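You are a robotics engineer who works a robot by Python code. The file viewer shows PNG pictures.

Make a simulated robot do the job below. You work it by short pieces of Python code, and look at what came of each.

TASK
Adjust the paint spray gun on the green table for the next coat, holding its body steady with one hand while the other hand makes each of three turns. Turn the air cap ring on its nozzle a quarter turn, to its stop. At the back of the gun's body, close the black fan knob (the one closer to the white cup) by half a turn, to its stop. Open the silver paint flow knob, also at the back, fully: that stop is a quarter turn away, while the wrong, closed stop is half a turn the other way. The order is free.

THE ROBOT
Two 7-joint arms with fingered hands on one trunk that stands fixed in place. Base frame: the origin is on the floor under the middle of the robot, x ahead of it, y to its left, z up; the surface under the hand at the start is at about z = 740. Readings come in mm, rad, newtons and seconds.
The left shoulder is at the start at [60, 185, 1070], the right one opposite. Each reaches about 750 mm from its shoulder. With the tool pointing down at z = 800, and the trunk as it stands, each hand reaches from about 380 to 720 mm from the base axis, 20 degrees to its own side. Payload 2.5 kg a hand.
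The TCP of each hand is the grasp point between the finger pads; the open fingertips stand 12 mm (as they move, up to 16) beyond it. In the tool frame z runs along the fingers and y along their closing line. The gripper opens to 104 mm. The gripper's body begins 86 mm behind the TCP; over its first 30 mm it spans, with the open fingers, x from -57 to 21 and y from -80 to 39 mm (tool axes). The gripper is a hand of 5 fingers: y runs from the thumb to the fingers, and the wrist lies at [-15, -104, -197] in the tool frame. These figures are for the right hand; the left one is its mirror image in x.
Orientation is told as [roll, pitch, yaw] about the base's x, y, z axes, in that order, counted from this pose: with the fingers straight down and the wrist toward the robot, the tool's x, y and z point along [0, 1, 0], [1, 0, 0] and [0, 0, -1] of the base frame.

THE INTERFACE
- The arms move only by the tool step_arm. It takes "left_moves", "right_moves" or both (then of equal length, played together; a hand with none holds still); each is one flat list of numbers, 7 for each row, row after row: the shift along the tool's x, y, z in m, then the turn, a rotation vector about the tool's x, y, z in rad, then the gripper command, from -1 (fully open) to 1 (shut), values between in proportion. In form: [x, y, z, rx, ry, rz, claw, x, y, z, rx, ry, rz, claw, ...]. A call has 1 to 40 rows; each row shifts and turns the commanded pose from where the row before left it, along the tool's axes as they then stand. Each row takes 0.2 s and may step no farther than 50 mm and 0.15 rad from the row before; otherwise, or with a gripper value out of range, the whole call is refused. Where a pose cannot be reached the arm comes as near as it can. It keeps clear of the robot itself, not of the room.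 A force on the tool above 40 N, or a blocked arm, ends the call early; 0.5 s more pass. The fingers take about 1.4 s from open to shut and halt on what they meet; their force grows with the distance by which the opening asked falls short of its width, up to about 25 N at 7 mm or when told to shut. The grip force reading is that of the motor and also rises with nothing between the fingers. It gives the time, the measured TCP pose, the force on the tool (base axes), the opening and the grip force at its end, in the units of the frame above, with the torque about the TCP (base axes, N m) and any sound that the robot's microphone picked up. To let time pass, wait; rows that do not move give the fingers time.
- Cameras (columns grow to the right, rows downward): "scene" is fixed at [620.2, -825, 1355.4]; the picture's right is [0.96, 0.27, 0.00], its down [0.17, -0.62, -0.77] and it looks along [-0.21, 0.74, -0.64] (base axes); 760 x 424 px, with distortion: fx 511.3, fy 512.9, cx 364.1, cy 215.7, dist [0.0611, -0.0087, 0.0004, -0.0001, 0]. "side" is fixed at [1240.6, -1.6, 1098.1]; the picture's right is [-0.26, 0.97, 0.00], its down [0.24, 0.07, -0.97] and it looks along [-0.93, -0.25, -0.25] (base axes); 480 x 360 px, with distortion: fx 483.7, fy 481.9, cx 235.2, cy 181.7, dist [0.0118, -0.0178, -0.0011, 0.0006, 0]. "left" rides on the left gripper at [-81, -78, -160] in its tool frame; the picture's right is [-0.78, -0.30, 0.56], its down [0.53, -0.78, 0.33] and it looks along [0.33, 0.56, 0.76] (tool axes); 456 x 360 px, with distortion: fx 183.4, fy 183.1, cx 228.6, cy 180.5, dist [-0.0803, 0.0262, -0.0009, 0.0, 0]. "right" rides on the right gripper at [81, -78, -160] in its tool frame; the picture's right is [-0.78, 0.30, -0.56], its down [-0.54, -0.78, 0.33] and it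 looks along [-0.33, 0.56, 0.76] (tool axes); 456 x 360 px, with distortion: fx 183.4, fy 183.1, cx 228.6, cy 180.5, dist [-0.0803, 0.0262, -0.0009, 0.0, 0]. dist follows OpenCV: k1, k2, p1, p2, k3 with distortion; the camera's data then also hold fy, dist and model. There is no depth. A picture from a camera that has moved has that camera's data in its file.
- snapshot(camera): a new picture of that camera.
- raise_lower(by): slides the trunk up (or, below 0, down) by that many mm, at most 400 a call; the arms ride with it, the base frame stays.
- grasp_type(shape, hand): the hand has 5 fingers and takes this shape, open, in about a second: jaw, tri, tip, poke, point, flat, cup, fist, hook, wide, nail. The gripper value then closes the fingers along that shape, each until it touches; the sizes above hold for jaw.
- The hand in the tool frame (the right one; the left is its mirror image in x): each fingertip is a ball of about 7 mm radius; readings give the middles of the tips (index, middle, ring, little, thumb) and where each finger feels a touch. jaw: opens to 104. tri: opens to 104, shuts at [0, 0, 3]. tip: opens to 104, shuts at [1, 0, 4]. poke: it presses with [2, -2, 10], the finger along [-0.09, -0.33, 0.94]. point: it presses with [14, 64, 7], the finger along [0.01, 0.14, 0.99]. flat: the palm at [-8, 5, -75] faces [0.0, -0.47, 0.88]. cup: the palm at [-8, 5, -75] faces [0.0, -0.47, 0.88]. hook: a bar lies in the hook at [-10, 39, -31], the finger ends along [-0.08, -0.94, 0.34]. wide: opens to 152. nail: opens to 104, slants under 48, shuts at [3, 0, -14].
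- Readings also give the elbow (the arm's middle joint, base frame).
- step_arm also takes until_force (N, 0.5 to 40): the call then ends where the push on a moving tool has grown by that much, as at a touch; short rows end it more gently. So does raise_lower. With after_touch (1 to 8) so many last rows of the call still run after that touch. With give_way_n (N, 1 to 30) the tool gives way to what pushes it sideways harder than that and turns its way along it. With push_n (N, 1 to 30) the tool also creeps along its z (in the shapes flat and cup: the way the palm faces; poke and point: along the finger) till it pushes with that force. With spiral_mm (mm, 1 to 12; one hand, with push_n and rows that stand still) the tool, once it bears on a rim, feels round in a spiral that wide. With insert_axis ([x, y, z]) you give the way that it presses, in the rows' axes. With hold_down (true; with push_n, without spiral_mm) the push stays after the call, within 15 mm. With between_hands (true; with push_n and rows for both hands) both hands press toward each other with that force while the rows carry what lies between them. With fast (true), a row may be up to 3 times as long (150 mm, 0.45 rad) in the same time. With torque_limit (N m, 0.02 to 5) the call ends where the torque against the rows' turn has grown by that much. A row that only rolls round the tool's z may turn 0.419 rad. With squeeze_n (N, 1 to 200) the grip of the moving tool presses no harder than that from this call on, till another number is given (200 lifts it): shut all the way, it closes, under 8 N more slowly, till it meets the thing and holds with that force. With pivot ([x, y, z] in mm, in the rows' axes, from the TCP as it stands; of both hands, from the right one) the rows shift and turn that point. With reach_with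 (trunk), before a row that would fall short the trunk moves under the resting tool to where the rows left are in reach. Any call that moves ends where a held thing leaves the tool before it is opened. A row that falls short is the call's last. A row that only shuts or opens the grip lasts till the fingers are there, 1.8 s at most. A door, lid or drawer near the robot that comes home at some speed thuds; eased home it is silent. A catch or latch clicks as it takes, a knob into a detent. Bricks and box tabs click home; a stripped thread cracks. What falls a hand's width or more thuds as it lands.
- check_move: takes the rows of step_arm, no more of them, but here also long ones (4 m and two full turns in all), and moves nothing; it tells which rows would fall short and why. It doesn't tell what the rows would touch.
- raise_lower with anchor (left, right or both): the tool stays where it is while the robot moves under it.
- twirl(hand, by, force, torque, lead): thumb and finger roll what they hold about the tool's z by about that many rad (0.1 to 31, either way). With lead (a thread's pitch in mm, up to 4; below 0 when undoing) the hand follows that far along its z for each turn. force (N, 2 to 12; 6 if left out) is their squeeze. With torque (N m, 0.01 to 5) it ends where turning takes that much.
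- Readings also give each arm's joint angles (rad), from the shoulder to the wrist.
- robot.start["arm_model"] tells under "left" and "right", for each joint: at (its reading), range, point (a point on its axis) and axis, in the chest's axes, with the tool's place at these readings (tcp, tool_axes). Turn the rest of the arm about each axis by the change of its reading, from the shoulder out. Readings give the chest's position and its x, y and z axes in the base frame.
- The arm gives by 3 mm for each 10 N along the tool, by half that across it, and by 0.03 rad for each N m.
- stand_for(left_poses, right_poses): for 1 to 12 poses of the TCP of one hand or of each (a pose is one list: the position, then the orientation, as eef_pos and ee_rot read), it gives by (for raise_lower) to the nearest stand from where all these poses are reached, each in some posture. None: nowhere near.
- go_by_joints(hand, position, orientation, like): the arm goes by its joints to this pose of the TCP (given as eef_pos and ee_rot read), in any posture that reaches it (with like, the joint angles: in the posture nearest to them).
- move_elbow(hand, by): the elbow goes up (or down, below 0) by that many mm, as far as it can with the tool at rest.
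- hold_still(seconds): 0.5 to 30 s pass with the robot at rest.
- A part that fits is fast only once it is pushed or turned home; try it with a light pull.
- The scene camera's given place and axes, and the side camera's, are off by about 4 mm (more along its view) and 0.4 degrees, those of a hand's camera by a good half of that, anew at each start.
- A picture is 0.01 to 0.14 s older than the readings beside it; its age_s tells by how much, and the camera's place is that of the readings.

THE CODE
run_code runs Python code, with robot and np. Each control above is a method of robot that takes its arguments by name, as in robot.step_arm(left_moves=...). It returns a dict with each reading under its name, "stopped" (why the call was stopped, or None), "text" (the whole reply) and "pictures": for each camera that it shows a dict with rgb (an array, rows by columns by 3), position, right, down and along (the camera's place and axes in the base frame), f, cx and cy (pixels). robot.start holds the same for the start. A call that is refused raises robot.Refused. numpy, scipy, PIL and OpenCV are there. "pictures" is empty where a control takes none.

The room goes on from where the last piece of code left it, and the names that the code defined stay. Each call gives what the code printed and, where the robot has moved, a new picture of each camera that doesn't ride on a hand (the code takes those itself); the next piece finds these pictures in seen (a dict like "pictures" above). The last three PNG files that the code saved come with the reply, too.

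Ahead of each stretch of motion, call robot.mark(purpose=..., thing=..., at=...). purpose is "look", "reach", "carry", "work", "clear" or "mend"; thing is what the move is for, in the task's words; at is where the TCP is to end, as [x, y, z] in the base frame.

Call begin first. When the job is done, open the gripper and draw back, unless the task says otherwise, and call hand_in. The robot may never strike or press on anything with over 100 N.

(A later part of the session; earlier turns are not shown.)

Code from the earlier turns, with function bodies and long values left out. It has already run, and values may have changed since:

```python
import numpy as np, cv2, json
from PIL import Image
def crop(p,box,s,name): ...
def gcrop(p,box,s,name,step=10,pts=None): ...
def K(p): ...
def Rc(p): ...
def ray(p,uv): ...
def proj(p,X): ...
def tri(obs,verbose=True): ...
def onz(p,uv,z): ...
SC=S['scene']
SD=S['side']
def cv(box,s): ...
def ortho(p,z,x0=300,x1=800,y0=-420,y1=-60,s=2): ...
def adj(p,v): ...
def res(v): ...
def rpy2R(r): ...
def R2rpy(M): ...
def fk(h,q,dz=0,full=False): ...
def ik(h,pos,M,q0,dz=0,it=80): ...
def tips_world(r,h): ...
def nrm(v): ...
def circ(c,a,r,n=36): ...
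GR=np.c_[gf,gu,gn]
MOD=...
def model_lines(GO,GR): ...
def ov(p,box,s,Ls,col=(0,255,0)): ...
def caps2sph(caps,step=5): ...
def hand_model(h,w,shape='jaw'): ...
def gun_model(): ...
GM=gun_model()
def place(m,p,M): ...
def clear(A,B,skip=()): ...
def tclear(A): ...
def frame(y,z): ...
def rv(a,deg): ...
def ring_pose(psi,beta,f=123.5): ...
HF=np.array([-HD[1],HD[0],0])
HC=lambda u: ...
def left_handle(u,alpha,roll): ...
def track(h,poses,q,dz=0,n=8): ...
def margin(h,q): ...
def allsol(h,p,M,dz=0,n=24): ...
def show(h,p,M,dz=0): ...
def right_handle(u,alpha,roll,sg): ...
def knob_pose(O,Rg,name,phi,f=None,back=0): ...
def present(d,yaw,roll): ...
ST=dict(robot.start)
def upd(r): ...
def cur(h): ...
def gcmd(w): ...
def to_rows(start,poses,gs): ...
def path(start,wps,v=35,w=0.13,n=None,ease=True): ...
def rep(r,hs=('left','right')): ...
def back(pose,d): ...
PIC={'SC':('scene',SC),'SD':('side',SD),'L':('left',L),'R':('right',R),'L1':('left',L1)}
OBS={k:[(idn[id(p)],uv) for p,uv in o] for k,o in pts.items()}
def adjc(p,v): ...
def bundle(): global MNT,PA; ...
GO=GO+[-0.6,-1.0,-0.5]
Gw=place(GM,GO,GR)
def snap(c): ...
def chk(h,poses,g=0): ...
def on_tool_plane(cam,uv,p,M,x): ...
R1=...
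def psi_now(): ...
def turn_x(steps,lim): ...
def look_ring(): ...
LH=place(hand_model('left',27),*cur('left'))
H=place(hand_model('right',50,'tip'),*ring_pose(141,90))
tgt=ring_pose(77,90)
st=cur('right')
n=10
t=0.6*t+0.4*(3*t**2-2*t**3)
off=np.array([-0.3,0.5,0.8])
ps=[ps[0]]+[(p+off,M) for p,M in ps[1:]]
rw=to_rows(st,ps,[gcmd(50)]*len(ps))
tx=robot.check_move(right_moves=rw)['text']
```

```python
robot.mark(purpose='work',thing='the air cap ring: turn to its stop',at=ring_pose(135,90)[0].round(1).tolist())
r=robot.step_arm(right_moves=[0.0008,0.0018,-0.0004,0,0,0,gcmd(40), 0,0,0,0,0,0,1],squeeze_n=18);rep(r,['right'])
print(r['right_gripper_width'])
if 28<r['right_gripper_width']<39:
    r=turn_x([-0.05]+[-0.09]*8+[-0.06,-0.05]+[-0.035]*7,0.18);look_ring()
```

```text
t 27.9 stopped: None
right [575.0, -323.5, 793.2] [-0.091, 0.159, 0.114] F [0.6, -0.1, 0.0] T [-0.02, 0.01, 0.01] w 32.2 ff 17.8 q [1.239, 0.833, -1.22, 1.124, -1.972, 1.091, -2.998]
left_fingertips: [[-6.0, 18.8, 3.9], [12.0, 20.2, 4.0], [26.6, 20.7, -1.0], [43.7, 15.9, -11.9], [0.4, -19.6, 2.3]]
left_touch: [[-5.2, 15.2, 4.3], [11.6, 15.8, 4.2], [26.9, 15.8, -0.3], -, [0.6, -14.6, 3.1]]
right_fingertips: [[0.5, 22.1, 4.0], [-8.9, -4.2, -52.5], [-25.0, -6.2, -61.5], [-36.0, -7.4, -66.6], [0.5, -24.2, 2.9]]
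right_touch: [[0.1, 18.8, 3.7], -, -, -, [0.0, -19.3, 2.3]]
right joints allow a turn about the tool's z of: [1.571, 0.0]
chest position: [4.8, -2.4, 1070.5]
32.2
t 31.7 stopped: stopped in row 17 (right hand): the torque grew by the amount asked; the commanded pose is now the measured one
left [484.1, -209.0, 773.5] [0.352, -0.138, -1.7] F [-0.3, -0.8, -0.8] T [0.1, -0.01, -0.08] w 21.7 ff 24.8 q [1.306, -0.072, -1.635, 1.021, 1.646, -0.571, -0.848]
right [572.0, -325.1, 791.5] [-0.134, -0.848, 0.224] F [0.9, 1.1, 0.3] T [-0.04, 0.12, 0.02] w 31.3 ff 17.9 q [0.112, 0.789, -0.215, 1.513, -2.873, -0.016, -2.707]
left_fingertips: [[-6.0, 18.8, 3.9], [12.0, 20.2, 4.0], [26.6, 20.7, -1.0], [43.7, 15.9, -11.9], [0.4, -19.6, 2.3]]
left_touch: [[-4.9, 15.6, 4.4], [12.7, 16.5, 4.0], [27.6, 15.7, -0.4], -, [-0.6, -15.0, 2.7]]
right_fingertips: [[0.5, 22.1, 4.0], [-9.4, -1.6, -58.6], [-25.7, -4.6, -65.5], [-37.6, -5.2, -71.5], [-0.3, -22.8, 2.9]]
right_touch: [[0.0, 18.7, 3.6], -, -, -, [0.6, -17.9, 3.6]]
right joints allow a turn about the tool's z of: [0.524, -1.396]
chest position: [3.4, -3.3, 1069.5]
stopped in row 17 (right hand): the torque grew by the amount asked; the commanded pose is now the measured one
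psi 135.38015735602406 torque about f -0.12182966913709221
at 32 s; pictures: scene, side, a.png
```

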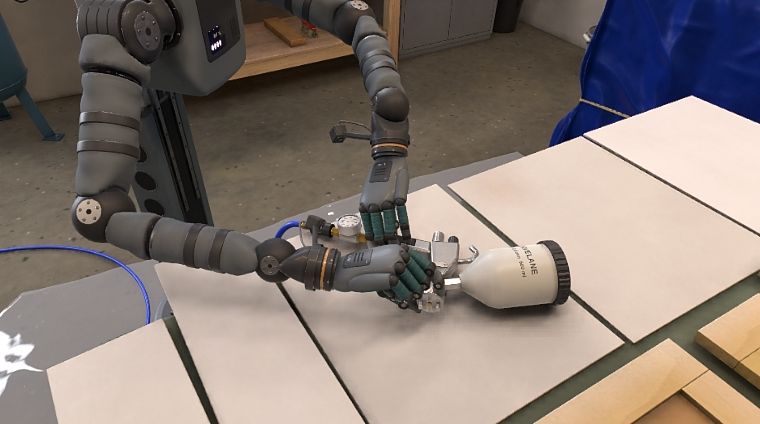

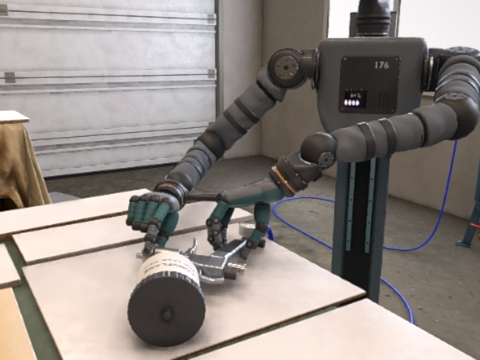

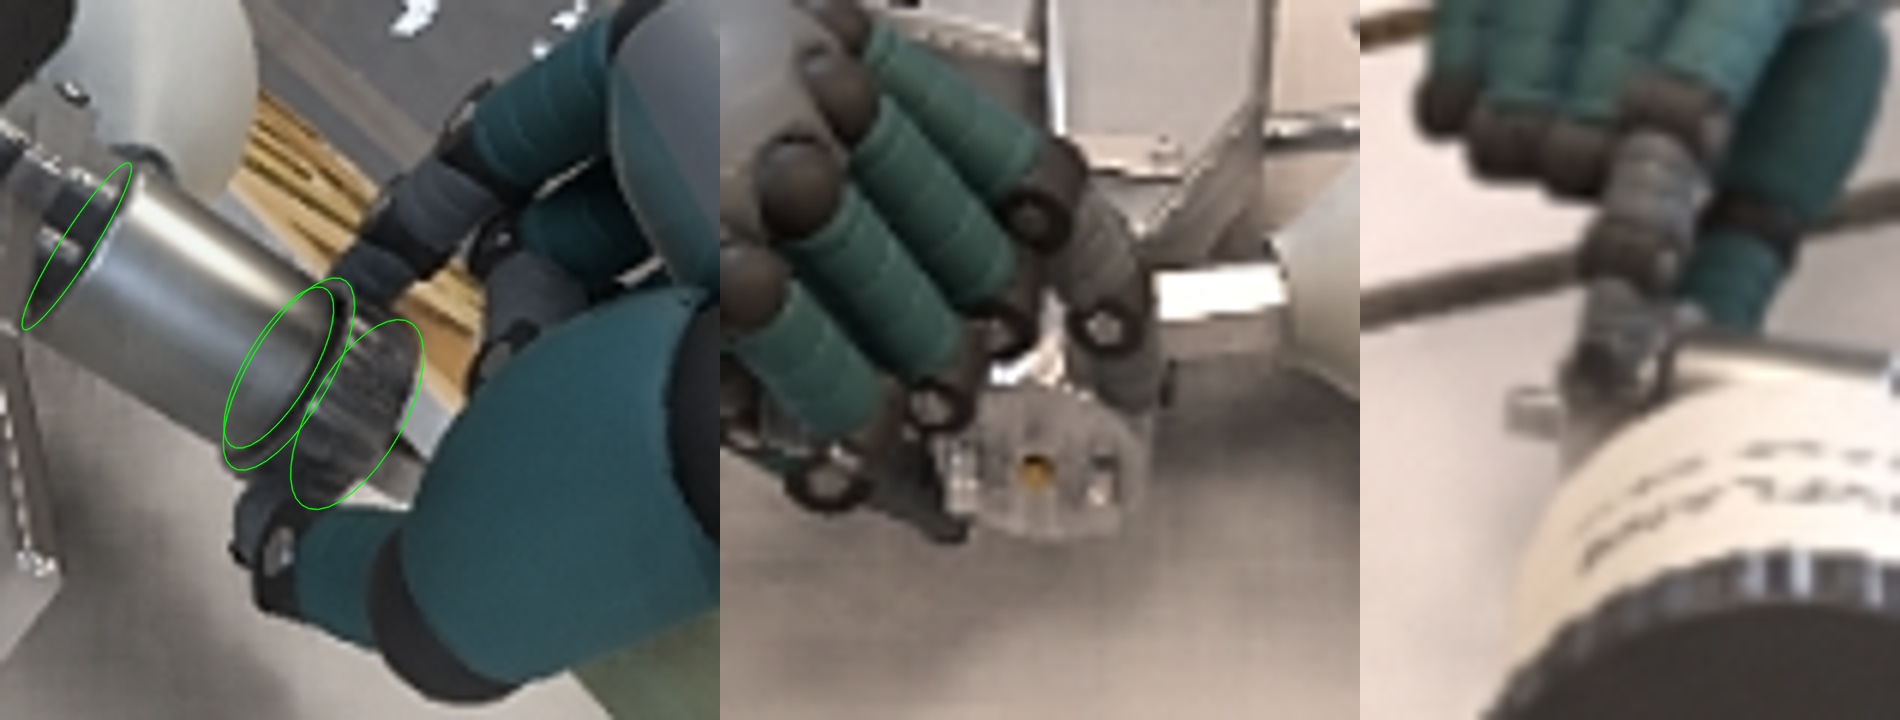

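```python
def hand_model(h,w,shape='jaw'):
    c=[('wrist',(-15,-104,-197),(-15,-62,-142),38,37),('cam',(84,-84,-168),(81,-78,-160),21,18),('camarm',(20,-70,-150),(75,-84,-168),8,8)]
    kn=[(11,24,-76),(-8,27,-78),(-27,24,-76),(-45,17,-72)]
    for k in kn: c.append(('palm',(-15+(k[0]+15)*0.5,-42,-118),k,17,12))
    y=w/2+7;tp=[(6,y,4),(-11,y,4),(-27.5,y+1,0),(-42.5,y+1,-12-7*w/104)]
    if shape=='tip': tp[0]=(0.5,y,4)
    for i,(k,t) in enumerate(zip(kn,tp)):
        k=np.array(k,float);t=np.array(t,float)
        if shape=='tip' and i>0:
            m=k+[0,2,46-3*i];t=m+[0,-29,0]
        else: m=(k+t)/2+[0,14-8*w/104,0]
        c+= [('f%d'%i,k,m,10,9),('f%d'%i,m,t,9,8 if (shape=='tip' and i>0) else 7)]
    t=np.array([0,-y,3.]);m=np.array([3,-30-w*0.2,-47]);ip=np.array([1,-y-10+w*0.1,-15])
    c+=[('thumb',(5,-25,-95),m,19,13),('thumb',m,ip,11,9),('thumb',ip,t,9,7)]
    P,Rr,N=caps2sph(c)
    if h=='left': P=P*[-1,1,1]
    return P,Rr,N
pb,Mb=right_handle(-30,0,0,1)
print(pb,clear(place(hand_model('right',42),pb,Mb),Gw))
qb=np.array([1.58,0.23,-2.08,0.98,-1.79,1.67,-0.66]);qh=np.array(ST['left_joint angles'])
for d,yaw,roll in [((-20,10,65),10,15),((-30,10,70),15,20),((-30,0,80),10,30),((-10,20,75),5,25),((-40,30,75),0,25)]:
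    p,M,O,Rg=present(np.array(d),yaw,roll);g=place(GM,O,Rg);HR=place(hand_model('right',26),p,M)
    print('==',d,yaw,roll,Rg[:,0].round(2),'gun-table',tclear(g),track('right',[(p,M)],qb)[0])
    ps=[knob_pose(O,Rg,'black',ph) for ph in (270,315,270,225)]+[knob_pose(O,Rg,'silver',ph) for ph in (225,270,315)]
    for (pp,MM),o in zip(ps,track('left',ps,qh)):
        H=place(hand_model('left',22,'tip'),pp,MM);print('  ',o[0],o[1],o[3],tclear(H),clear(H,HR)[:1],clear(H,g)[1:2])
```

```text
[ 538.553 -215.087  781.21 ] [('silver', (5, 'thumb')), ('handle', (7, 'f0')), ('trigger', (9, 'f0')), ('block', (9, 'f0'))]
== (-20, 10, 65) 10 15 [ 0.29 -0.94 -0.17] gun-table (53, 'cup') (array([ 1.77,  0.5 , -1.96,  1.32, -1.68,  1.64, -0.83]), np.float64(0.0), np.float64(0.0), 440, array([ 303., -297., 1112.]))
   [ 0.87 -0.17 -0.59  0.35  2.64 -1.18 -2.3 ] 24.0 524 (0, 'wrist') [('thumb', (26, 'f0'))] [('block', (9, 'f0'))]
   [ 0.62 -0.13 -0.6   0.79  2.83 -0.58 -1.8 ] 0.0 500 (14, 'wrist') [('thumb', (24, 'thumb'))] [('black', (3, 'thumb'))]
   [ 0.9  -0.22 -0.34  0.24  2.4  -1.25 -2.3 ] 22.6 526 (0, 'wrist') [('thumb', (26, 'f0'))] [('block', (9, 'f0'))]
   [ 1.16 -0.25  0.26  0.24  1.36 -1.51 -2.35] 62.6 526 (-3, 'cam') [('thumb', (13, 'f0'))] [('black', (3, 'thumb'))]
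   [ 1.14 -0.25  0.26  0.24  1.36 -1.54 -2.35] 54.1 526 (-3, 'cam') [('thumb', (-4, 'f0'))] [('black', (4, 'thumb'))]
   [ 0.88 -0.32  0.47  0.24  1.58 -1.38 -2.28] 8.0 526 (0, 'wrist') [('thumb', (5, 'f0'))] [('block', (17, 'f0'))]
   [ 0.4  -0.37 -0.05  1.01  1.89 -0.73 -1.39] 0.0 479 (14, 'wrist') [('thumb', (9, 'thumb'))] [('black', (4, 'f0'))]
== (-30, 10, 70) 15 20 [ 0.37 -0.89 -0.26] gun-table (54, 'cup') (array([ 1.79,  0.58, -1.93,  1.39, -1.65,  1.6 , -0.93]), np.float64(0.0), np.float64(0.0), 429, array([ 293., -317., 1115.]))
   [ 0.8  -0.15 -0.51  0.5   2.51 -1.05 -2.25] 0.0 518 (26, 'wrist') [('thumb', (26, 'f0'))] [('block', (9, 'f0'))]
   [ 0.47 -0.1  -0.58  1.14  2.61 -0.29 -1.68] 0.0 464 (40, 'wrist') [('thumb', (24, 'thumb'))] [('black', (3, 'thumb'))]
   [ 0.8  -0.16 -0.5   0.5   2.49 -1.05 -2.24] 0.0 519 (26, 'wrist') [('thumb', (26, 'f0'))] [('block', (9, 'f0'))]
   [ 1.05 -0.24  0.08  0.23  1.57 -1.45 -2.69] 17.4 526 (20, 'cam') [('thumb', (13, 'f0'))] [('black', (3, 'thumb'))]
   [ 1.06 -0.24  0.05  0.15  1.62 -1.49 -2.76] 1.2 527 (21, 'cam') [('thumb', (-4, 'f0'))] [('black', (4, 'thumb'))]
   [ 0.95 -0.29  0.29  0.09  1.79 -1.31 -2.38] 19.8 526 (27, 'wrist') [('thumb', (5, 'f0'))] [('block', (17, 'f0'))]
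   [ 0.83 -0.34 -0.15  0.09  2.57 -1.07 -2.04] 51.5 526 (41, 'wrist') [('thumb', (9, 'thumb'))] [('black', (4, 'f0'))]
== (-30, 0, 80) 10 30 [ 0.27 -0.87 -0.42] gun-table (45, 'horn') (array([ 1.77,  0.64, -1.86,  1.28, -1.52,  1.61, -1.02]), np.float64(0.0), np.float64(0.0), 445, array([ 284., -332., 1109.]))
   [ 0.9  -0.1  -0.67  0.6   2.42 -0.92 -1.98] 0.0 514 (78, 'wrist') [('thumb', (26, 'f0'))] [('block', (9, 'f0'))]
   [ 0.73  0.08 -0.94  1.21  2.5  -0.05 -1.23] 0.0 455 (92, 'wrist') [('thumb', (24, 'thumb'))] [('black', (3, 'thumb'))]
   [ 0.89 -0.11 -0.63  0.6   2.37 -0.93 -1.97] 0.0 514 (78, 'wrist') [('thumb', (26, 'f0'))] [('block', (9, 'f0'))]
   [ 1.12 -0.15 -0.7   0.35  2.19 -1.32 -2.48] 24.3 524 (69, 'cam') [('thumb', (13, 'f0'))] [('black', (3, 'thumb'))]
   [ 1.12 -0.15 -0.76  0.35  2.25 -1.34 -2.5 ] 7.7 524 (72, 'cam') [('thumb', (-4, 'f0'))] [('black', (4, 'thumb'))]
   [ 1.09 -0.24 -0.9   0.08  2.79 -1.2  -2.19] 24.8 526 (81, 'wrist') [('thumb', (5, 'f0'))] [('block', (17, 'f0'))]
   [ 0.92 -0.24 -0.6   0.08  2.79 -1.13 -1.85] 53.5 526 (95, 'wrist') [('thumb', (9, 'thumb'))] [('black', (4, 'f0'))]
== (-10, 20, 75) 5 25 [ 0.2  -0.92 -0.34] gun-table (49, 'horn') (array([ 1.74,  0.5 , -1.87,  1.16, -1.56,  1.64, -0.91]), np.float64(0.0), np.float64(0.0), 462, array([ 304., -297., 1107.]))
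   [ 1.05 -0.18 -0.64  0.18  2.53 -1.2  -2.14] 20.6 526 (52, 'wrist') [('thumb', (26, 'f0'))] [('block', (9, 'f0'))]
   [ 0.75 -0.02 -0.74  0.89  2.55 -0.43 -1.39] 0.0 491 (66, 'wrist') [('thumb', (24, 'thumb'))] [('black', (3, 'thumb'))]
   [ 0.99 -0.15 -0.57  0.31  2.44 -1.16 -2.09] 21.6 525 (52, 'wrist') [('thumb', (26, 'f0'))] [('block', (9, 'f0'))]
   [ 1.19 -0.15 -0.37  0.31  1.86 -1.46 -2.25] 62.8 525 (45, 'cam') [('thumb', (13, 'f0'))] [('black', (3, 'thumb'))]
   [ 1.18 -0.15 -0.37  0.31  1.86 -1.5  -2.25] 50.2 525 (46, 'cam') [('thumb', (-4, 'f0'))] [('black', (4, 'thumb'))]
   [ 0.96 -0.18 -0.35  0.31  2.21 -1.23 -2.07] 5.3 525 (54, 'wrist') [('thumb', (5, 'f0'))] [('block', (17, 'f0'))]
   [ 0.58 -0.03 -0.57  1.11  2.08 -0.43 -1.08] 0.0 467 (68, 'wrist') [('thumb', (9, 'thumb'))] [('black', (4, 'f0'))]
== (-40, 30, 75) 0 25 [ 0.12 -0.93 -0.34] gun-table (49, 'horn') (array([ 1.76,  0.56, -1.86,  1.35, -1.54,  1.67, -0.7 ]), np.float64(0.0), np.float64(0.0), 435, array([ 296., -313., 1110.]))
   [ 0.99 -0.11 -0.69  0.34  2.53 -1.23 -2.06] 16.2 524 (52, 'wrist') [('thumb', (26, 'f0'))] [('block', (9, 'f0'))]
   [ 0.72  0.07 -0.81  1.01  2.55 -0.46 -1.3 ] 0.0 479 (66, 'wrist') [('thumb', (24, 'thumb'))] [('black', (3, 'thumb'))]
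   [ 1.02 -0.14 -0.67  0.25  2.51 -1.27 -2.08] 15.2 526 (52, 'wrist') [('thumb', (26, 'f0'))] [('block', (9, 'f0'))]
   [ 1.23 -0.14 -1.06  0.25  2.55 -1.35 -2.42] 35.9 526 (45, 'cam') [('thumb', (13, 'f0'))] [('black', (3, 'thumb'))]
   [ 1.24 -0.14 -1.14  0.25  2.63 -1.35 -2.42] 29.2 526 (46, 'cam') [('thumb', (-4, 'f0'))] [('black', (4, 'thumb'))]
   [ 0.96 -0.14 -0.49  0.32  2.32 -1.31 -2.05] 0.0 525 (54, 'wrist') [('thumb', (5, 'f0'))] [('block', (17, 'f0'))]
   [ 0.59  0.09 -0.7   1.21  2.23 -0.44 -1.08] 0.0 455 (68, 'wrist') [('thumb', (9, 'thumb'))] [('black', (4, 'f0'))]
at 32 s; pictures: none, as the robot has not moved
```

```python
PD=(np.array([-55,10,90]),15,30)
pP,MP,OP,RP=present(*PD);g=place(GM,OP,RP);HR=place(hand_model('right',26),pP,MP)
print(RP[:,0].round(2),tclear(g),track('right',[(pP,MP)],qb)[0])
kb=knob_pose(OP,RP,'black',282);ks=knob_pose(OP,RP,'silver',282)
wait=(back(kb,150)[0]+[0,15,-45],kb[1])
ps=[wait,back(kb,40),kb,ks]
for (pp,MM),o in zip(ps,track('left',ps,qh)):
    H=place(hand_model('left',30,'tip'),pp,MM);print('  ',pp.round(),o,tclear(H),clear(H,HR)[:1],clear(H,g)[:2])
HW=place(hand_model('left',104,'tip'),*wait)
for q in [back((pb,Mb),55),(pb,Mb),(pP,MP)]: print('wait vs right',clear(HW,place(hand_model('right',45),*q))[:1])
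# paths
sr=cur('right');sl=cur('left')
midR=(np.array([535,-285,885.]),rv([0,0,1],55)@Mb)
pR=[sr]+path(sr,[back(sr,40),(np.array([520,-318,850.]),rpy2R([-0.08,-0.55,0.0])),midR],n=15)
pL=[sl]*4+path(sl,[back(sl,45),(np.array([445,-120,875.]),rpy2R([0.0,-0.35,-1.55])),wait],n=12)
gR=[gcmd(52)]*4+list(np.linspace(gcmd(52),-1,12));gL=[1,1]+[gcmd(46)]*6+list(np.linspace(gcmd(46),-1,8))
print(R2rpy(wait[1]),R2rpy(midR[1]))
rR=to_rows(sr,pR,gR);rL=to_rows(sl,pL,gL)
for rr in (rR,rL):
    a=np.array(rr).reshape(-1,7);print(np.linalg.norm(a[:,:3],axis=1).max(),np.linalg.norm(a[:,3:6],axis=1).max())
for a,b_,ga,gb in zip(pR,pL,gR,gL):
    HA=place(hand_model('right',52*(1-ga),'tip'),*a);HB=place(hand_model('left',max(27,52*(1-gb))),*b_)
    print(a[0].round(),b_[0].round(),clear(HA,HB)[0],clear(HA,Gw)[0],clear(HB,Gw)[0],tclear(HA),tclear(HB))
```

```text
[ 0.34 -0.84 -0.42] (55, 'horn') (array([ 1.81,  0.71, -1.86,  1.45, -1.52,  1.62, -1.  ]), np.float64(0.0), np.float64(0.0), 419, array([ 273., -345., 1117.]))
   [473. -21. 900.] (array([ 0.42,  0.57, -0.63,  1.71,  2.42, -0.48, -1.49]), np.float64(0.0), np.float64(0.0), 375, array([171., 320., 863.])) (105, 'wrist') [('thumb', (140, 'f0'))] [('silver', (123, 'f0')), ('black', (130, 'f0'))]
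   [ 511. -129.  898.] (array([ 0.62,  0.24, -0.79,  1.43,  2.32, -0.37, -1.52]), np.float64(0.0), np.float64(0.0), 423, array([226., 236., 862.])) (103, 'wrist') [('thumb', (42, 'f0'))] [('silver', (26, 'thumb')), ('black', (30, 'f0'))]
   [ 524. -162.  881.] (array([ 0.63,  0.09, -0.75,  1.23,  2.32, -0.43, -1.64]), np.float64(0.0), np.float64(0.0), 451, array([232., 195., 861.])) (86, 'wrist') [('thumb', (30, 'f0'))] [('black', (7, 'thumb')), ('block', (12, 'thumb'))]
   [ 498. -163.  884.] (array([ 0.58,  0.15, -0.81,  1.39,  2.29, -0.34, -1.59]), np.float64(0.0), np.float64(0.0), 429, array([220., 211., 853.])) (89, 'wrist') [('thumb', (9, 'f0'))] [('silver', (6, 'thumb')), ('black', (16, 'f0'))]
wait vs right [('wrist', (42, 'f0'))]
wait vs right [('wrist', (17, 'f0'))]
wait vs right [('thumb', (126, 'f0'))]
[-0.315 -1.111 -0.835] [ 0.08  -0.071 -0.73 ]
0.018283335167965997 0.13151597011724875
0.04144540062868297 0.19287412413308613
[ 572. -325.  792.] [ 484. -209.  774.] ('palm', (41, 'cam')) ('ring', (6, 'thumb')) ('handle', (-2, 'thumb')) (13, 'thumb') (16, 'thumb')
[ 559. -326.  802.] [ 484. -209.  774.] ('palm', (51, 'cam')) ('ring', (11, 'thumb')) ('handle', (-2, 'thumb')) (23, 'thumb') (16, 'thumb')
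[ 545. -326.  814.] [ 484. -209.  774.] ('palm', (64, 'cam')) ('ring', (23, 'f0')) ('handle', (8, 'thumb')) (35, 'thumb') (15, 'thumb')
[ 536. -326.  824.] [ 484. -209.  774.] ('f1', (67, 'thumb')) ('ring', (33, 'thumb')) ('handle', (8, 'thumb')) (46, 'thumb') (15, 'thumb')
[ 528. -324.  834.] [ 477. -207.  795.] ('f1', (63, 'thumb')) ('ring', (43, 'f0')) ('handle', (12, 'thumb')) (57, 'thumb') (36, 'thumb')
[ 522. -321.  843.] [ 468. -200.  818.] ('palm', (50, 'cam')) ('trigger', (46, 'thumb')) ('handle', (31, 'f0')) (67, 'thumb') (59, 'thumb')
[ 520. -318.  850.] [ 459. -180.  841.] ('palm', (40, 'cam')) ('trigger', (48, 'thumb')) ('gauge', (45, 'f0')) (76, 'thumb') (81, 'thumb')
[ 520. -315.  857.] [ 449. -146.  863.] ('palm', (48, 'cam')) ('trigger', (51, 'thumb')) ('gauge', (67, 'f0')) (84, 'thumb') (100, 'thumb')
[ 520. -311.  863.] [ 445. -117.  876.] ('f0', (59, 'cam')) ('trigger', (56, 'thumb')) ('gauge', (91, 'f0')) (91, 'thumb') (111, 'thumb')
[ 521. -307.  869.] [445. -95. 883.] ('f0', (69, 'cam')) ('trigger', (61, 'thumb')) ('gauge', (111, 'f0')) (99, 'thumb') (113, 'thumb')
[ 522. -303.  874.] [446. -74. 889.] ('f0', (84, 'cam')) ('trigger', (67, 'thumb')) ('gauge', (131, 'f0')) (106, 'thumb') (114, 'thumb')
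[ 524. -299.  878.] [449. -56. 894.] ('f0', (101, 'cam')) ('ring', (72, 'f0')) ('gauge', (152, 'f0')) (112, 'thumb') (112, 'thumb')
[ 527. -295.  881.] [453. -42. 897.] ('f0', (114, 'cam')) ('ring', (73, 'f0')) ('gauge', (171, 'f0')) (117, 'thumb') (109, 'thumb')
[ 529. -291.  883.] [460. -32. 899.] ('f0', (122, 'cam')) ('ring', (73, 'f0')) ('regknob', (179, 'thumb')) (121, 'thumb') (104, 'thumb')
[ 532. -288.  884.] [466. -25. 900.] ('f0', (128, 'cam')) ('ring', (72, 'f0')) ('regknob', (180, 'thumb')) (124, 'thumb') (99, 'thumb')
[ 535. -285.  885.] [473. -21. 900.] ('f0', (132, 'cam')) ('ring', (71, 'f0')) ('regknob', (179, 'thumb')) (126, 'thumb') (94, 'thumb')
at 32 s; pictures: none, as the robot has not moved
```

```python
wait=(np.array([440,5,885.]),kb[1])
HW=place(hand_model('left',104,'tip'),*wait)
for q in [back((pb,Mb),55),(pb,Mb)]: print('wait vs right',clear(HW,place(hand_model('right',45),*q))[:1])
pR=[sr]+path(sr,[back(sr,40),(np.array([520,-320,850.]),rpy2R([-0.08,-0.55,0.02])),midR],n=19)
pL=[sl]*4+path(sl,[back(sl,45),(np.array([445,-120,872.]),rpy2R([0.1,-0.45,-1.5])),wait],n=16)
gR=[gcmd(52)]*4+list(np.linspace(gcmd(52),-1,16));gL=[1,1]+[gcmd(46)]*6+list(np.linspace(gcmd(46),-1,12))
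rR=to_rows(sr,pR,gR);rL=to_rows(sl,pL,gL)
for rr in (rR,rL):
    a=np.array(rr).reshape(-1,7);print(np.linalg.norm(a[:,:3],axis=1).max(),np.linalg.norm(a[:,3:6],axis=1).max())
print([clear(place(hand_model('right',52*(1-ga),'tip'),*a),place(hand_model('left',max(27,52*(1-gb))),*b_))[0][1][0] for a,b_,ga,gb in zip(pR,pL,gR,gL)])
tx=robot.check_move(right_moves=rR,left_moves=rL)['text'];print(tx)
if tx.startswith('every row'):
    robot.mark(purpose='clear',thing='the air cap ring and the grip: change of hands',at=midR[0].tolist())
    r=robot.step_arm(right_moves=rR,left_moves=rL);rep(r)
    c,_=snap('scene');d,_=snap('side');b,_=snap('right');a,_=snap('left');Ls=model_lines(GO,GR)
    Image.fromarray(np.hstack([ov(c,(395,222,485,322),7,Ls),ov(d,(130,215,255,315),7,Ls)])).save('a.png')
    Image.fromarray(np.hstack([ov(a,(0,0,456,360),2,Ls),ov(b,(0,0,456,360),2,Ls)])).save('b.png')
```

```text
wait vs right [('wrist', (82, 'f0'))]
wait vs right [('wrist', (60, 'f0'))]
0.014784917367101654 0.10416242993989178
0.027996969332238747 0.1347478694786719
[41, 49, 59, 66, 65, 61, 52, 45, 46, 56, 64, 74, 87, 103, 118, 129, 141, 151, 161, 168]
every row is in reach
left fingertips at the last pose, as now bent (base frame): [[443.0, -7.0, 901.0], [459.0, 1.0, 900.0], [471.0, 10.0, 900.0], [480.0, 29.0, 898.0], [436.0, 10.0, 866.0]]
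right fingertips at the last pose, as now bent (base frame): [[551.0, -300.0, 881.0], [519.0, -291.0, 941.0], [507.0, -301.0, 946.0], [497.0, -310.0, 950.0], [517.0, -269.0, 878.0]]
t 37.2 stopped: None
left [440.5, 5.7, 883.0] [-0.312, -1.112, -0.841] F [-0.3, 0.2, -0.8] T [0.04, 0.01, 0.02] w 98.8 ff 0.0 q [0.246, 0.642, -0.525, 1.817, 2.47, -0.524, -1.571]
right [533.7, -284.0, 884.3] [0.081, -0.078, -0.729] F [-0.1, 0.2, 0.3] T [0.01, 0.0, -0.01] w 95.2 ff 0.0 q [0.929, 0.757, -0.651, 1.775, -2.7, 1.778, -1.946]
left_fingertips: [[-6.3, 59.2, 3.1], [10.3, 58.9, 3.6], [28.6, 59.8, 0.0], [42.2, 53.8, -17.5], [0.0, -59.6, 1.7]]
right_fingertips: [[0.3, 54.9, 2.8], [-8.5, -4.2, -47.1], [-24.5, -6.0, -54.9], [-36.0, -9.0, -62.4], [0.2, -59.1, 1.7]]
left joints allow a turn about the tool's z of: [2.793, -1.222]
right joints allow a turn about the tool's z of: [1.745, -1.047]
chest position: [4.1, -0.7, 1069.2]
at 39 s; pictures: scene, side, a.png, b.png
```

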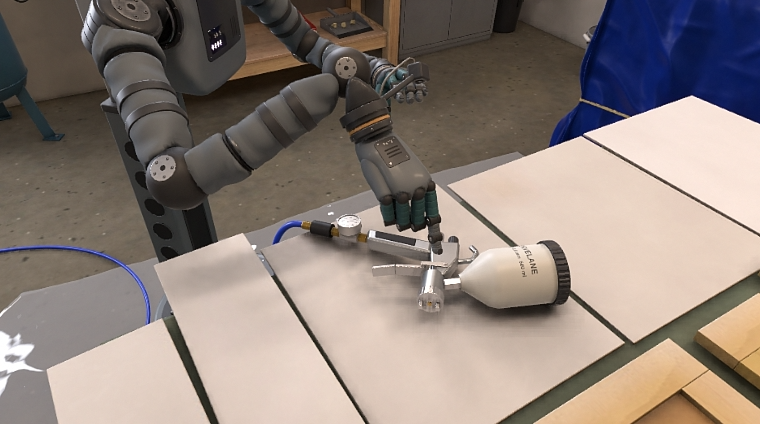

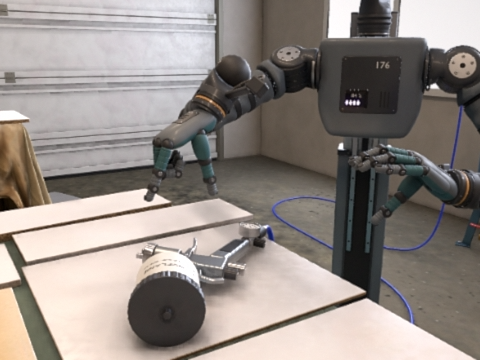

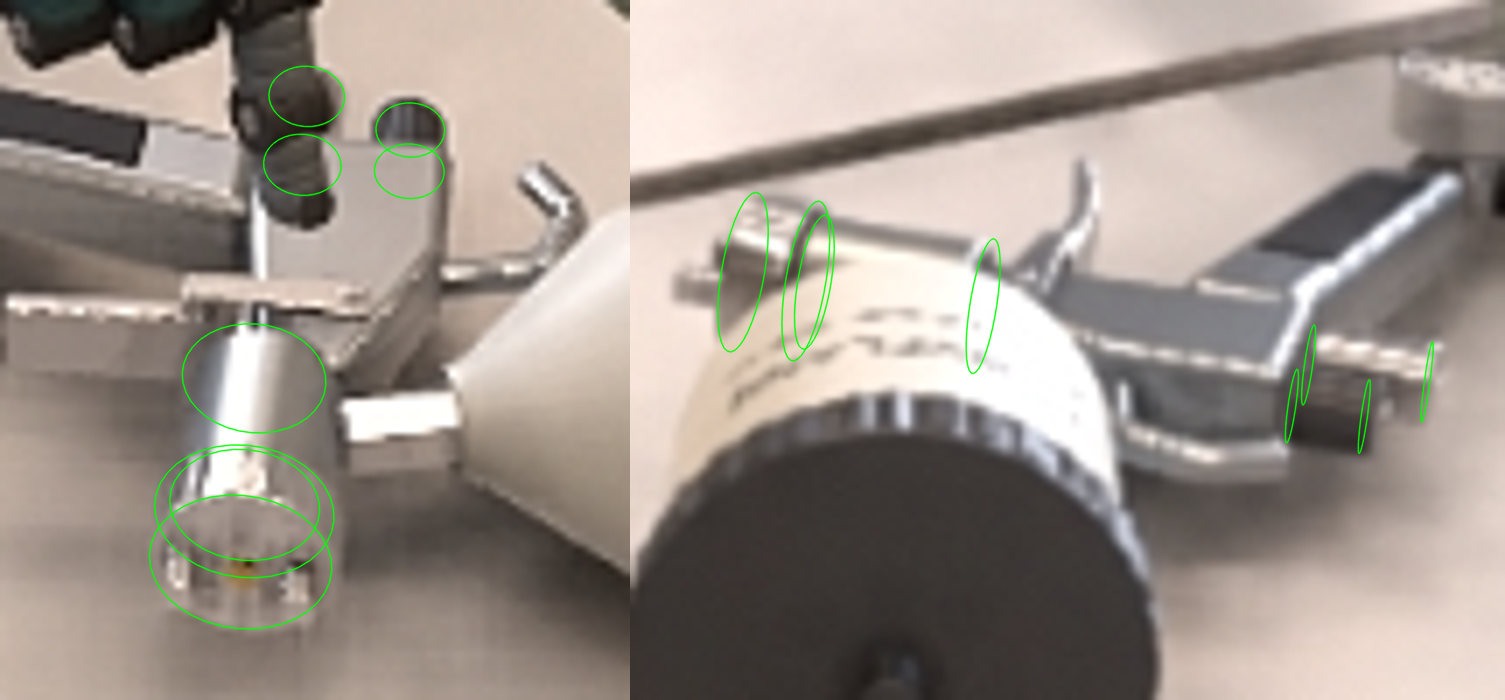

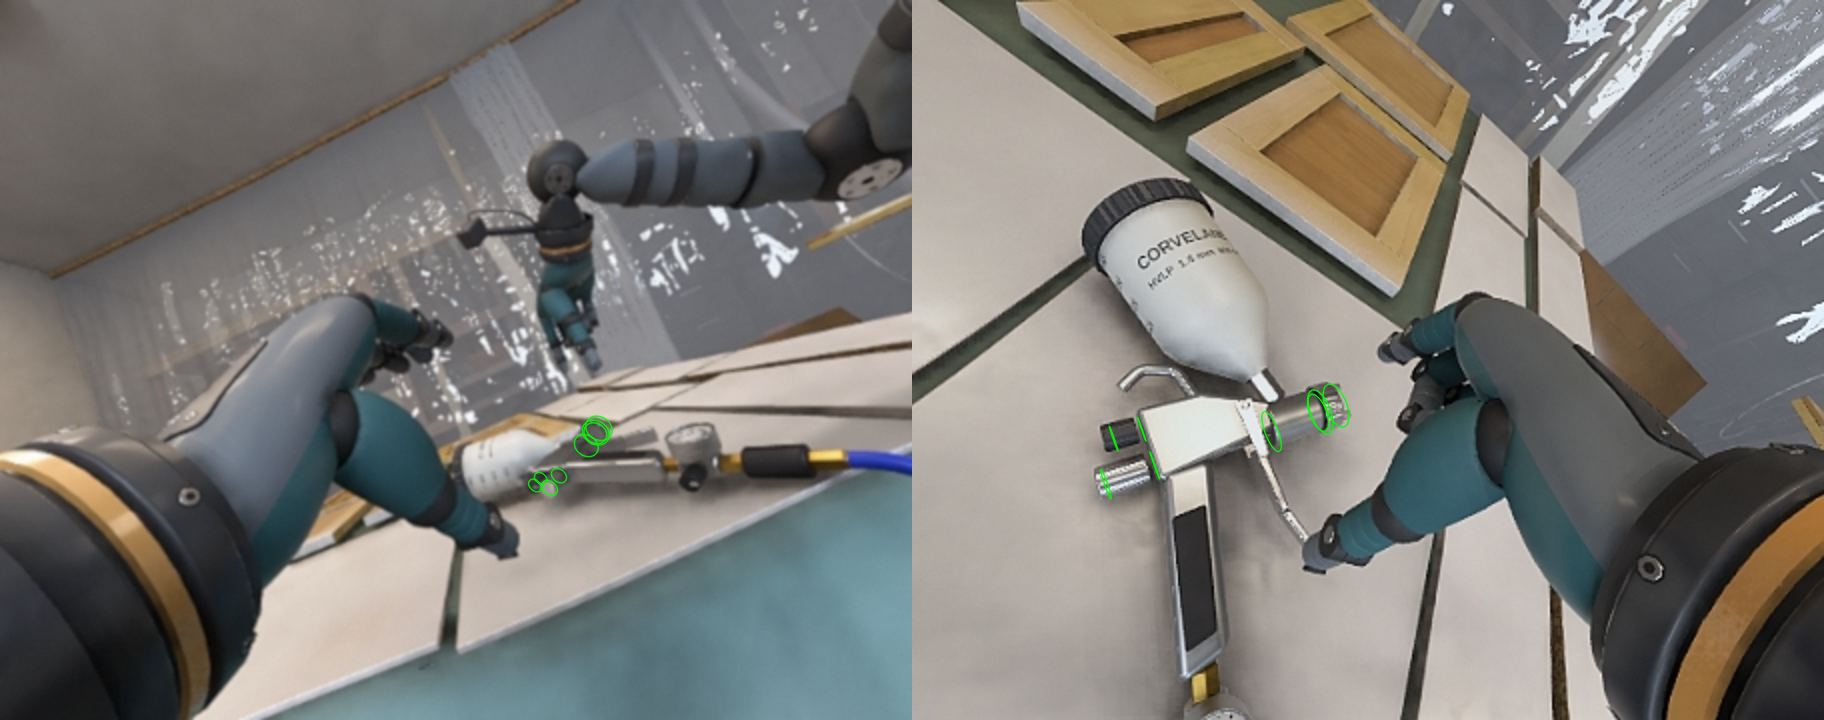

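```python
b,R3=snap('right');a,L3=snap('left');c,SC3=snap('scene');d,SD3=snap('side')
gcrop(R3,(80,165,230,345),7,'a.png')
gcrop(L3,(240,195,370,265),11,'b.png')
print(np.abs(SD3['rgb'][235:345,125:265].astype(float)-SD['rgb'][235:345,125:265]).mean())
def shift(p,q,box):
    A=cv2.cvtColor(p['rgb'],cv2.COLOR_RGB2GRAY).astype(np.float32)[box[1]:box[3],box[0]:box[2]];B=cv2.cvtColor(q['rgb'],cv2.COLOR_RGB2GRAY).astype(np.float32)[box[1]:box[3],box[0]:box[2]]
    W=np.eye(2,3,dtype=np.float32);cc,W=cv2.findTransformECC(A,B,W,cv2.MOTION_TRANSLATION,(3,100,1e-6),None,1);return W[:,2].round(2),round(cc,3)
print('knobs side',shift(SD,SD3,(205,252,250,286)),'lid',shift(SD,SD3,(122,280,210,350)),'gauge',shift(SD,SD3,(235,220,275,250)))
print('scene gauge',shift(SC,SC3,(300,210,375,245)),'cup',shift(SC,SC3,(520,235,580,310)),'stem',shift(SC,SC3,(441,255,475,295)))
```

```text
7.071774891774892
knobs side (array([0.33, 0.24], dtype=float32), 0.953) lid (array([0.46, 0.22], dtype=float32), 0.982) gauge (array([0.43, 0.08], dtype=float32), 0.965)
scene gauge (array([ 0.37, -0.23], dtype=float32), 0.955) cup (array([ 0.3, -0.3], dtype=float32), 0.976) stem (array([ 0.27, -0.26], dtype=float32), 0.935)
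at 42 s; pictures: a.png, b.png
```

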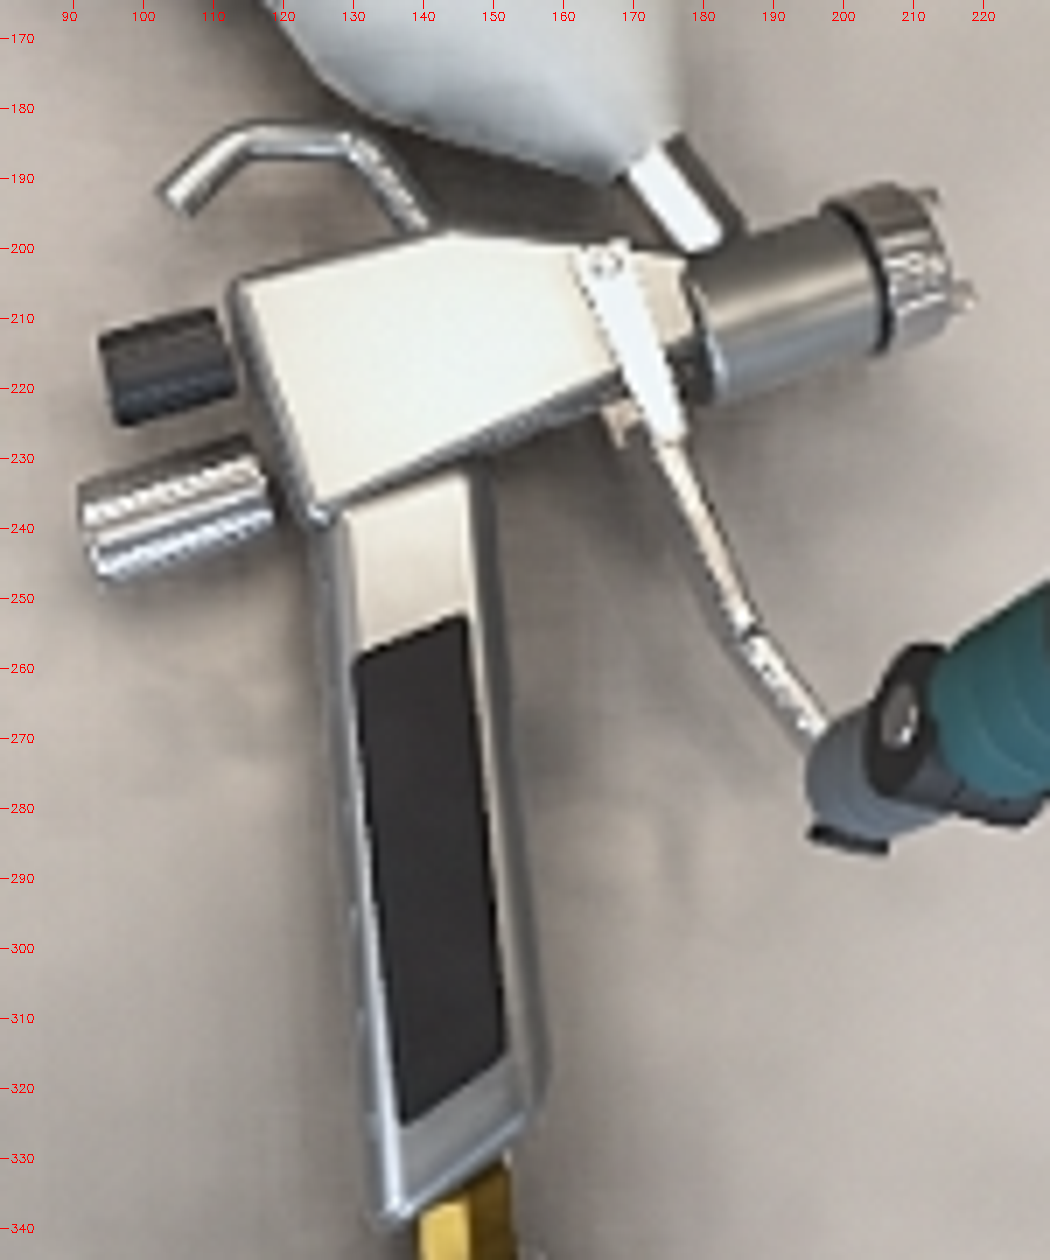

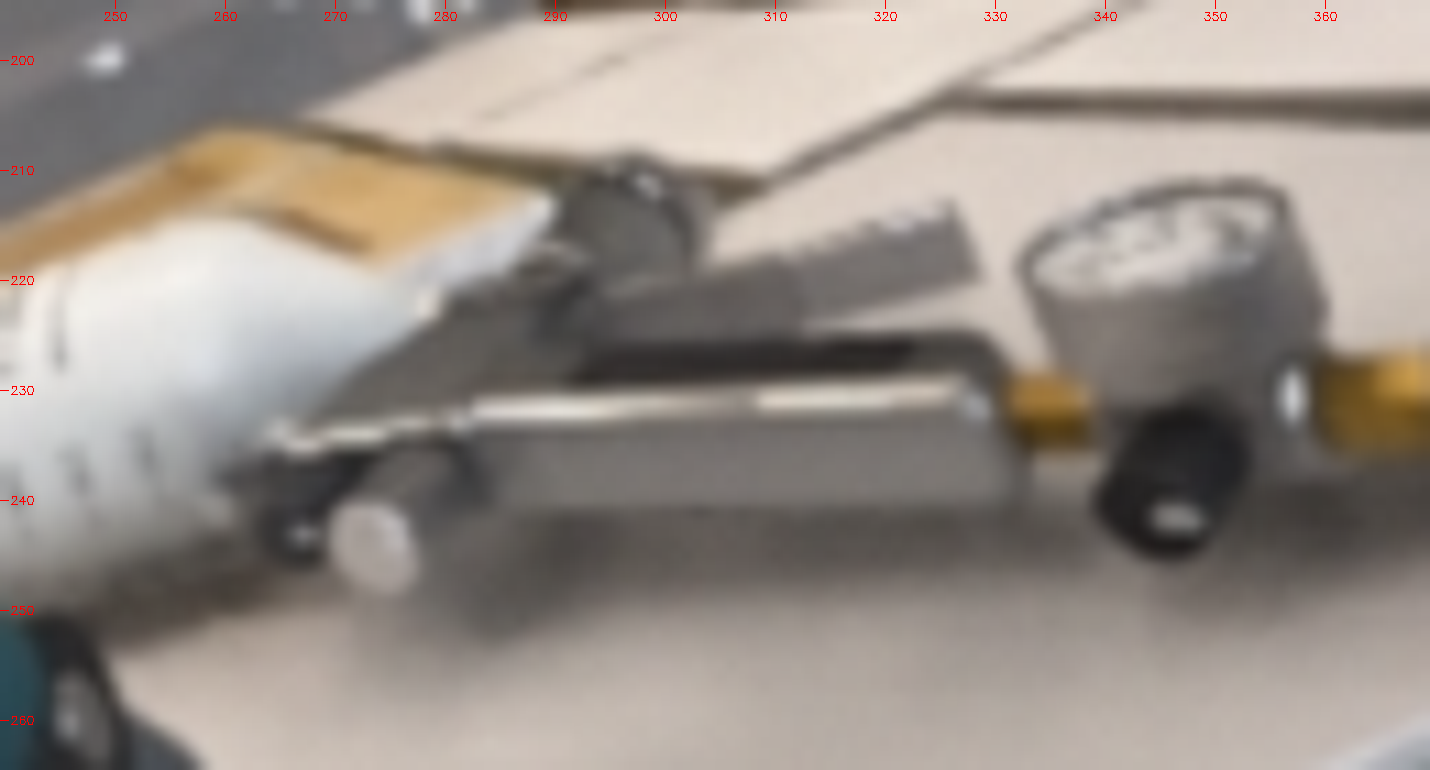

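```python
PIC['R3']=('right',R3);PIC['L3']=('left',L3);PIC['R1']=('right',R1)
g_=cv((80,165),7);h_=cv((240,195),11);k_=cv((130,120),6)
for k,uv in dict(body_back_top=(240,286),body_back_bot=(318,516),pivot=(604,262),hook_tip=(172,205),pad1=(355,660),pad2=(467,613),pad3=(505,1052),pad4=(402,1128),silver_end=(90,533),black_end=(110,385)).items(): OBS[k].append(('R3',g_(*uv)))
for k,uv in dict(silver_end=(372,547),black_end=(292,532),pad3=(912,343),pad4=(917,362),trigger_tip=(950,203),gauge=(1155,238)).items(): OBS[k].append(('L3',h_(*uv)))
for k,uv in dict(pivot=(257,346),hook_tip=(20,100)).items(): OBS[k].append(('R1',k_(*uv)))
OBS['corner1'].append(('L3',(459/2-.25,649/2-.25)))
bundle()
```

```text
[[ 2.414  0.5    1.498 -0.     0.009  0.006]
 [-1.645 -3.306 -0.858  0.004 -0.001  0.002]
 [ 0.129  0.703 -3.954  0.006 -0.006 -0.003]
 [ 0.406  1.176  4.487 -0.    -0.001 -0.   ]
 [-0.126  0.282  0.354  0.001  0.    -0.   ]
 [-0.433 -0.083 -0.171 -0.     0.001 -0.   ]
 [ 0.19   0.229 -0.49   0.001 -0.    -0.   ]
 [ 0.891  0.354  0.953  0.    -0.001  0.001]
 [-0.041 -0.431 -0.209 -0.001 -0.001 -0.   ]
 [-0.185 -0.088 -0.176 -0.     0.    -0.   ]] 51.78116226743647
gauge [ 411.7 -198.8  792.8] shift [ 0.3 -0.3  0.2] gun [ -20.5 -150.8   25.8]
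body_back_top [ 596.  -198.4  790. ] shift [ 0.5 -0.6  0.1] gun [ 2.  31.5 10. ]
body_back_bot [ 554.6 -203.6  787.5] shift [-0.3 -0.1 -0.2] gun [  1.7 -10.3  10. ]
pivot [ 585.2 -259.3  799.3] shift [ 0.6 -0.5  0.5] gun [61.6 13.5 15.1]
hook_tip [ 616.7 -191.   781.7] shift [ 0.3 -0.  -0.5] gun [-3.5 52.5  0.8]
pad1 [ 529.1 -204.7  786.3] shift [ 0.1  0.2 -0.2] gun [ -0.5 -35.8  10.6]
pad2 [ 530.4 -222.4  788.8] shift [ 0.3 -0.6 -0.1] gun [ 17.4 -36.6  11.5]
pad3 [ 462.4 -213.1  781.9] shift [ 0.5 -0.3 -0.5] gun [  -0.9 -103.2   10.3]
pad4 [ 459.1 -197.3  781.6] shift [ 0.1 -0.2  0. ] gun [ -17.  -104.3   11.4]
horn_top [ 575.2 -341.3  802.2] shift [ 0.3 -0.1  0.1] gun [141.7  -7.1  12.3]
horn_bot [ 577.4 -344.   777.3] shift [ 0.3  0.  -0. ] gun [142.4  -6.6 -12.9]
silver_end [ 562.5 -171.4  775.2] shift [ 0.8  0.5 -0.1] gun [-30.3   1.   -0.2]
black_end [ 587.3 -177.6  778.1] shift [-1.   0.5 -0.2] gun [-20.7  24.9   0.5]
trigger_tip [ 477.2 -284.2  785. ] shift [ 0.4 -0.1  0. ] gun [ 71.5 -97.5   6.6]
corner1 [527.1  14.6 744.3] shift [-0.3 -0.3 -0.3] gun [-221.1  -11.6  -13.6]
corner3 [ 271.5 -258.   744.9] shift [ 0.3 -0.5  0. ] gun [  16.3 -300.1  -16.6]
corner4 [ 227.1 -236.   753.3] shift [ 0.1 -0.3 -0.1] gun [ -10.2 -340.7   -3.4]
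at 42 s; pictures: none, as the robot has not moved
```

```python
GO=GO+[0.1,0.4,-0.2];MOD['black'].update(f=(-20.5,-3.5));MOD['silver'].update(f=(-30.3,-4),u=0.7);Gw=place(GM,GO,GR)
pb,Mb=right_handle(-31,0,0,1);pb=pb-GR[:,2]*2.5
robot.mark(purpose='reach',thing="the spray gun's body (top of the grip), to hold it steady",at=pb.round(1).tolist())
r=robot.grasp_type(shape='jaw',hand='right');upd(r)
sr=cur('right');pre=back((pb,Mb),42)
ps=path(sr,[(back((pb,Mb),75)[0]+[0,-18,0],rv([0,0,1],14)@Mb),pre]);print(len(ps))
gs=np.linspace(-1,gcmd(42),len(ps));rw=to_rows(sr,ps,gs)
print([clear(place(hand_model('right',52*(1-g)),*q),Gw)[0] for q,g in zip(ps,gs)])
tx=robot.check_move(right_moves=to_rows(sr,ps+[(pb,Mb),present(*PD)[:2]],list(gs)+[0,0]))['text'];print(tx)
if tx.startswith('every row'):
    r=robot.step_arm(right_moves=rw);rep(r);print('target',pre[0],R2rpy(pre[1]))
    b,R4=snap('right');a,L4=snap('left')
    hl=[np.array([GO+GR@(HC(u)+HF*a_+[0,0,b_]) for u,a_ in [(-14,14.5),(-116,14.5),(-116,-14.5),(-14,-14.5)]]) for b_ in (11,-11)]
    Image.fromarray(ov(b,(130,120,330,330),5,model_lines(GO,GR)+hl)).save('a.png')
```

```text
10
[('ring', (70, 'f1')), ('ring', (69, 'f1')), ('ring', (68, 'f1')), ('barrel', (67, 'f0')), ('barrel', (62, 'f0')), ('barrel', (57, 'f0')), ('barrel', (53, 'f0')), ('handle', (46, 'thumb')), ('handle', (36, 'thumb')), ('handle', (27, 'f0'))]
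every row is in reach
right fingertips at the last pose, as now bent (base frame): [[494.0, -252.0, 840.0], [478.0, -258.0, 839.0], [461.0, -262.0, 842.0], [448.0, -268.0, 862.0], [476.0, -151.0, 890.0]]
t 46.7 stopped: None
left [440.0, 6.3, 882.6] [-0.308, -1.112, -0.84] F [-0.5, 0.0, -0.2] T [0.02, 0.0, -0.03] w 98.8 ff 0.1 q [0.241, 0.637, -0.508, 1.829, 2.433, -0.525, -1.532]
right [535.7, -213.6, 817.0] [0.081, -0.073, -1.687] F [-1.2, 0.7, 0.5] T [-0.01, -0.03, 0.03] w 40.8 ff 0.1 q [1.433, 0.333, -1.56, 1.101, -2.206, 1.981, -0.747]
left_fingertips: [[-6.3, 59.2, 3.1], [10.3, 58.9, 3.6], [28.6, 59.8, 0.0], [42.2, 53.8, -17.5], [0.0, -59.7, 1.6]]
right_fingertips: [[5.7, 28.2, 4.6], [-11.8, 28.4, 4.0], [-28.5, 28.4, 1.1], [-41.2, 31.1, -12.0], [-0.1, -29.3, 3.0]]
right joints allow a turn about the tool's z of: [0.524, -2.269]
chest position: [4.5, -0.2, 1066.4]
target [ 534.839 -211.426  820.203] [ 0.08  -0.071 -1.69 ]
at 47 s; pictures: scene, side, a.png
```

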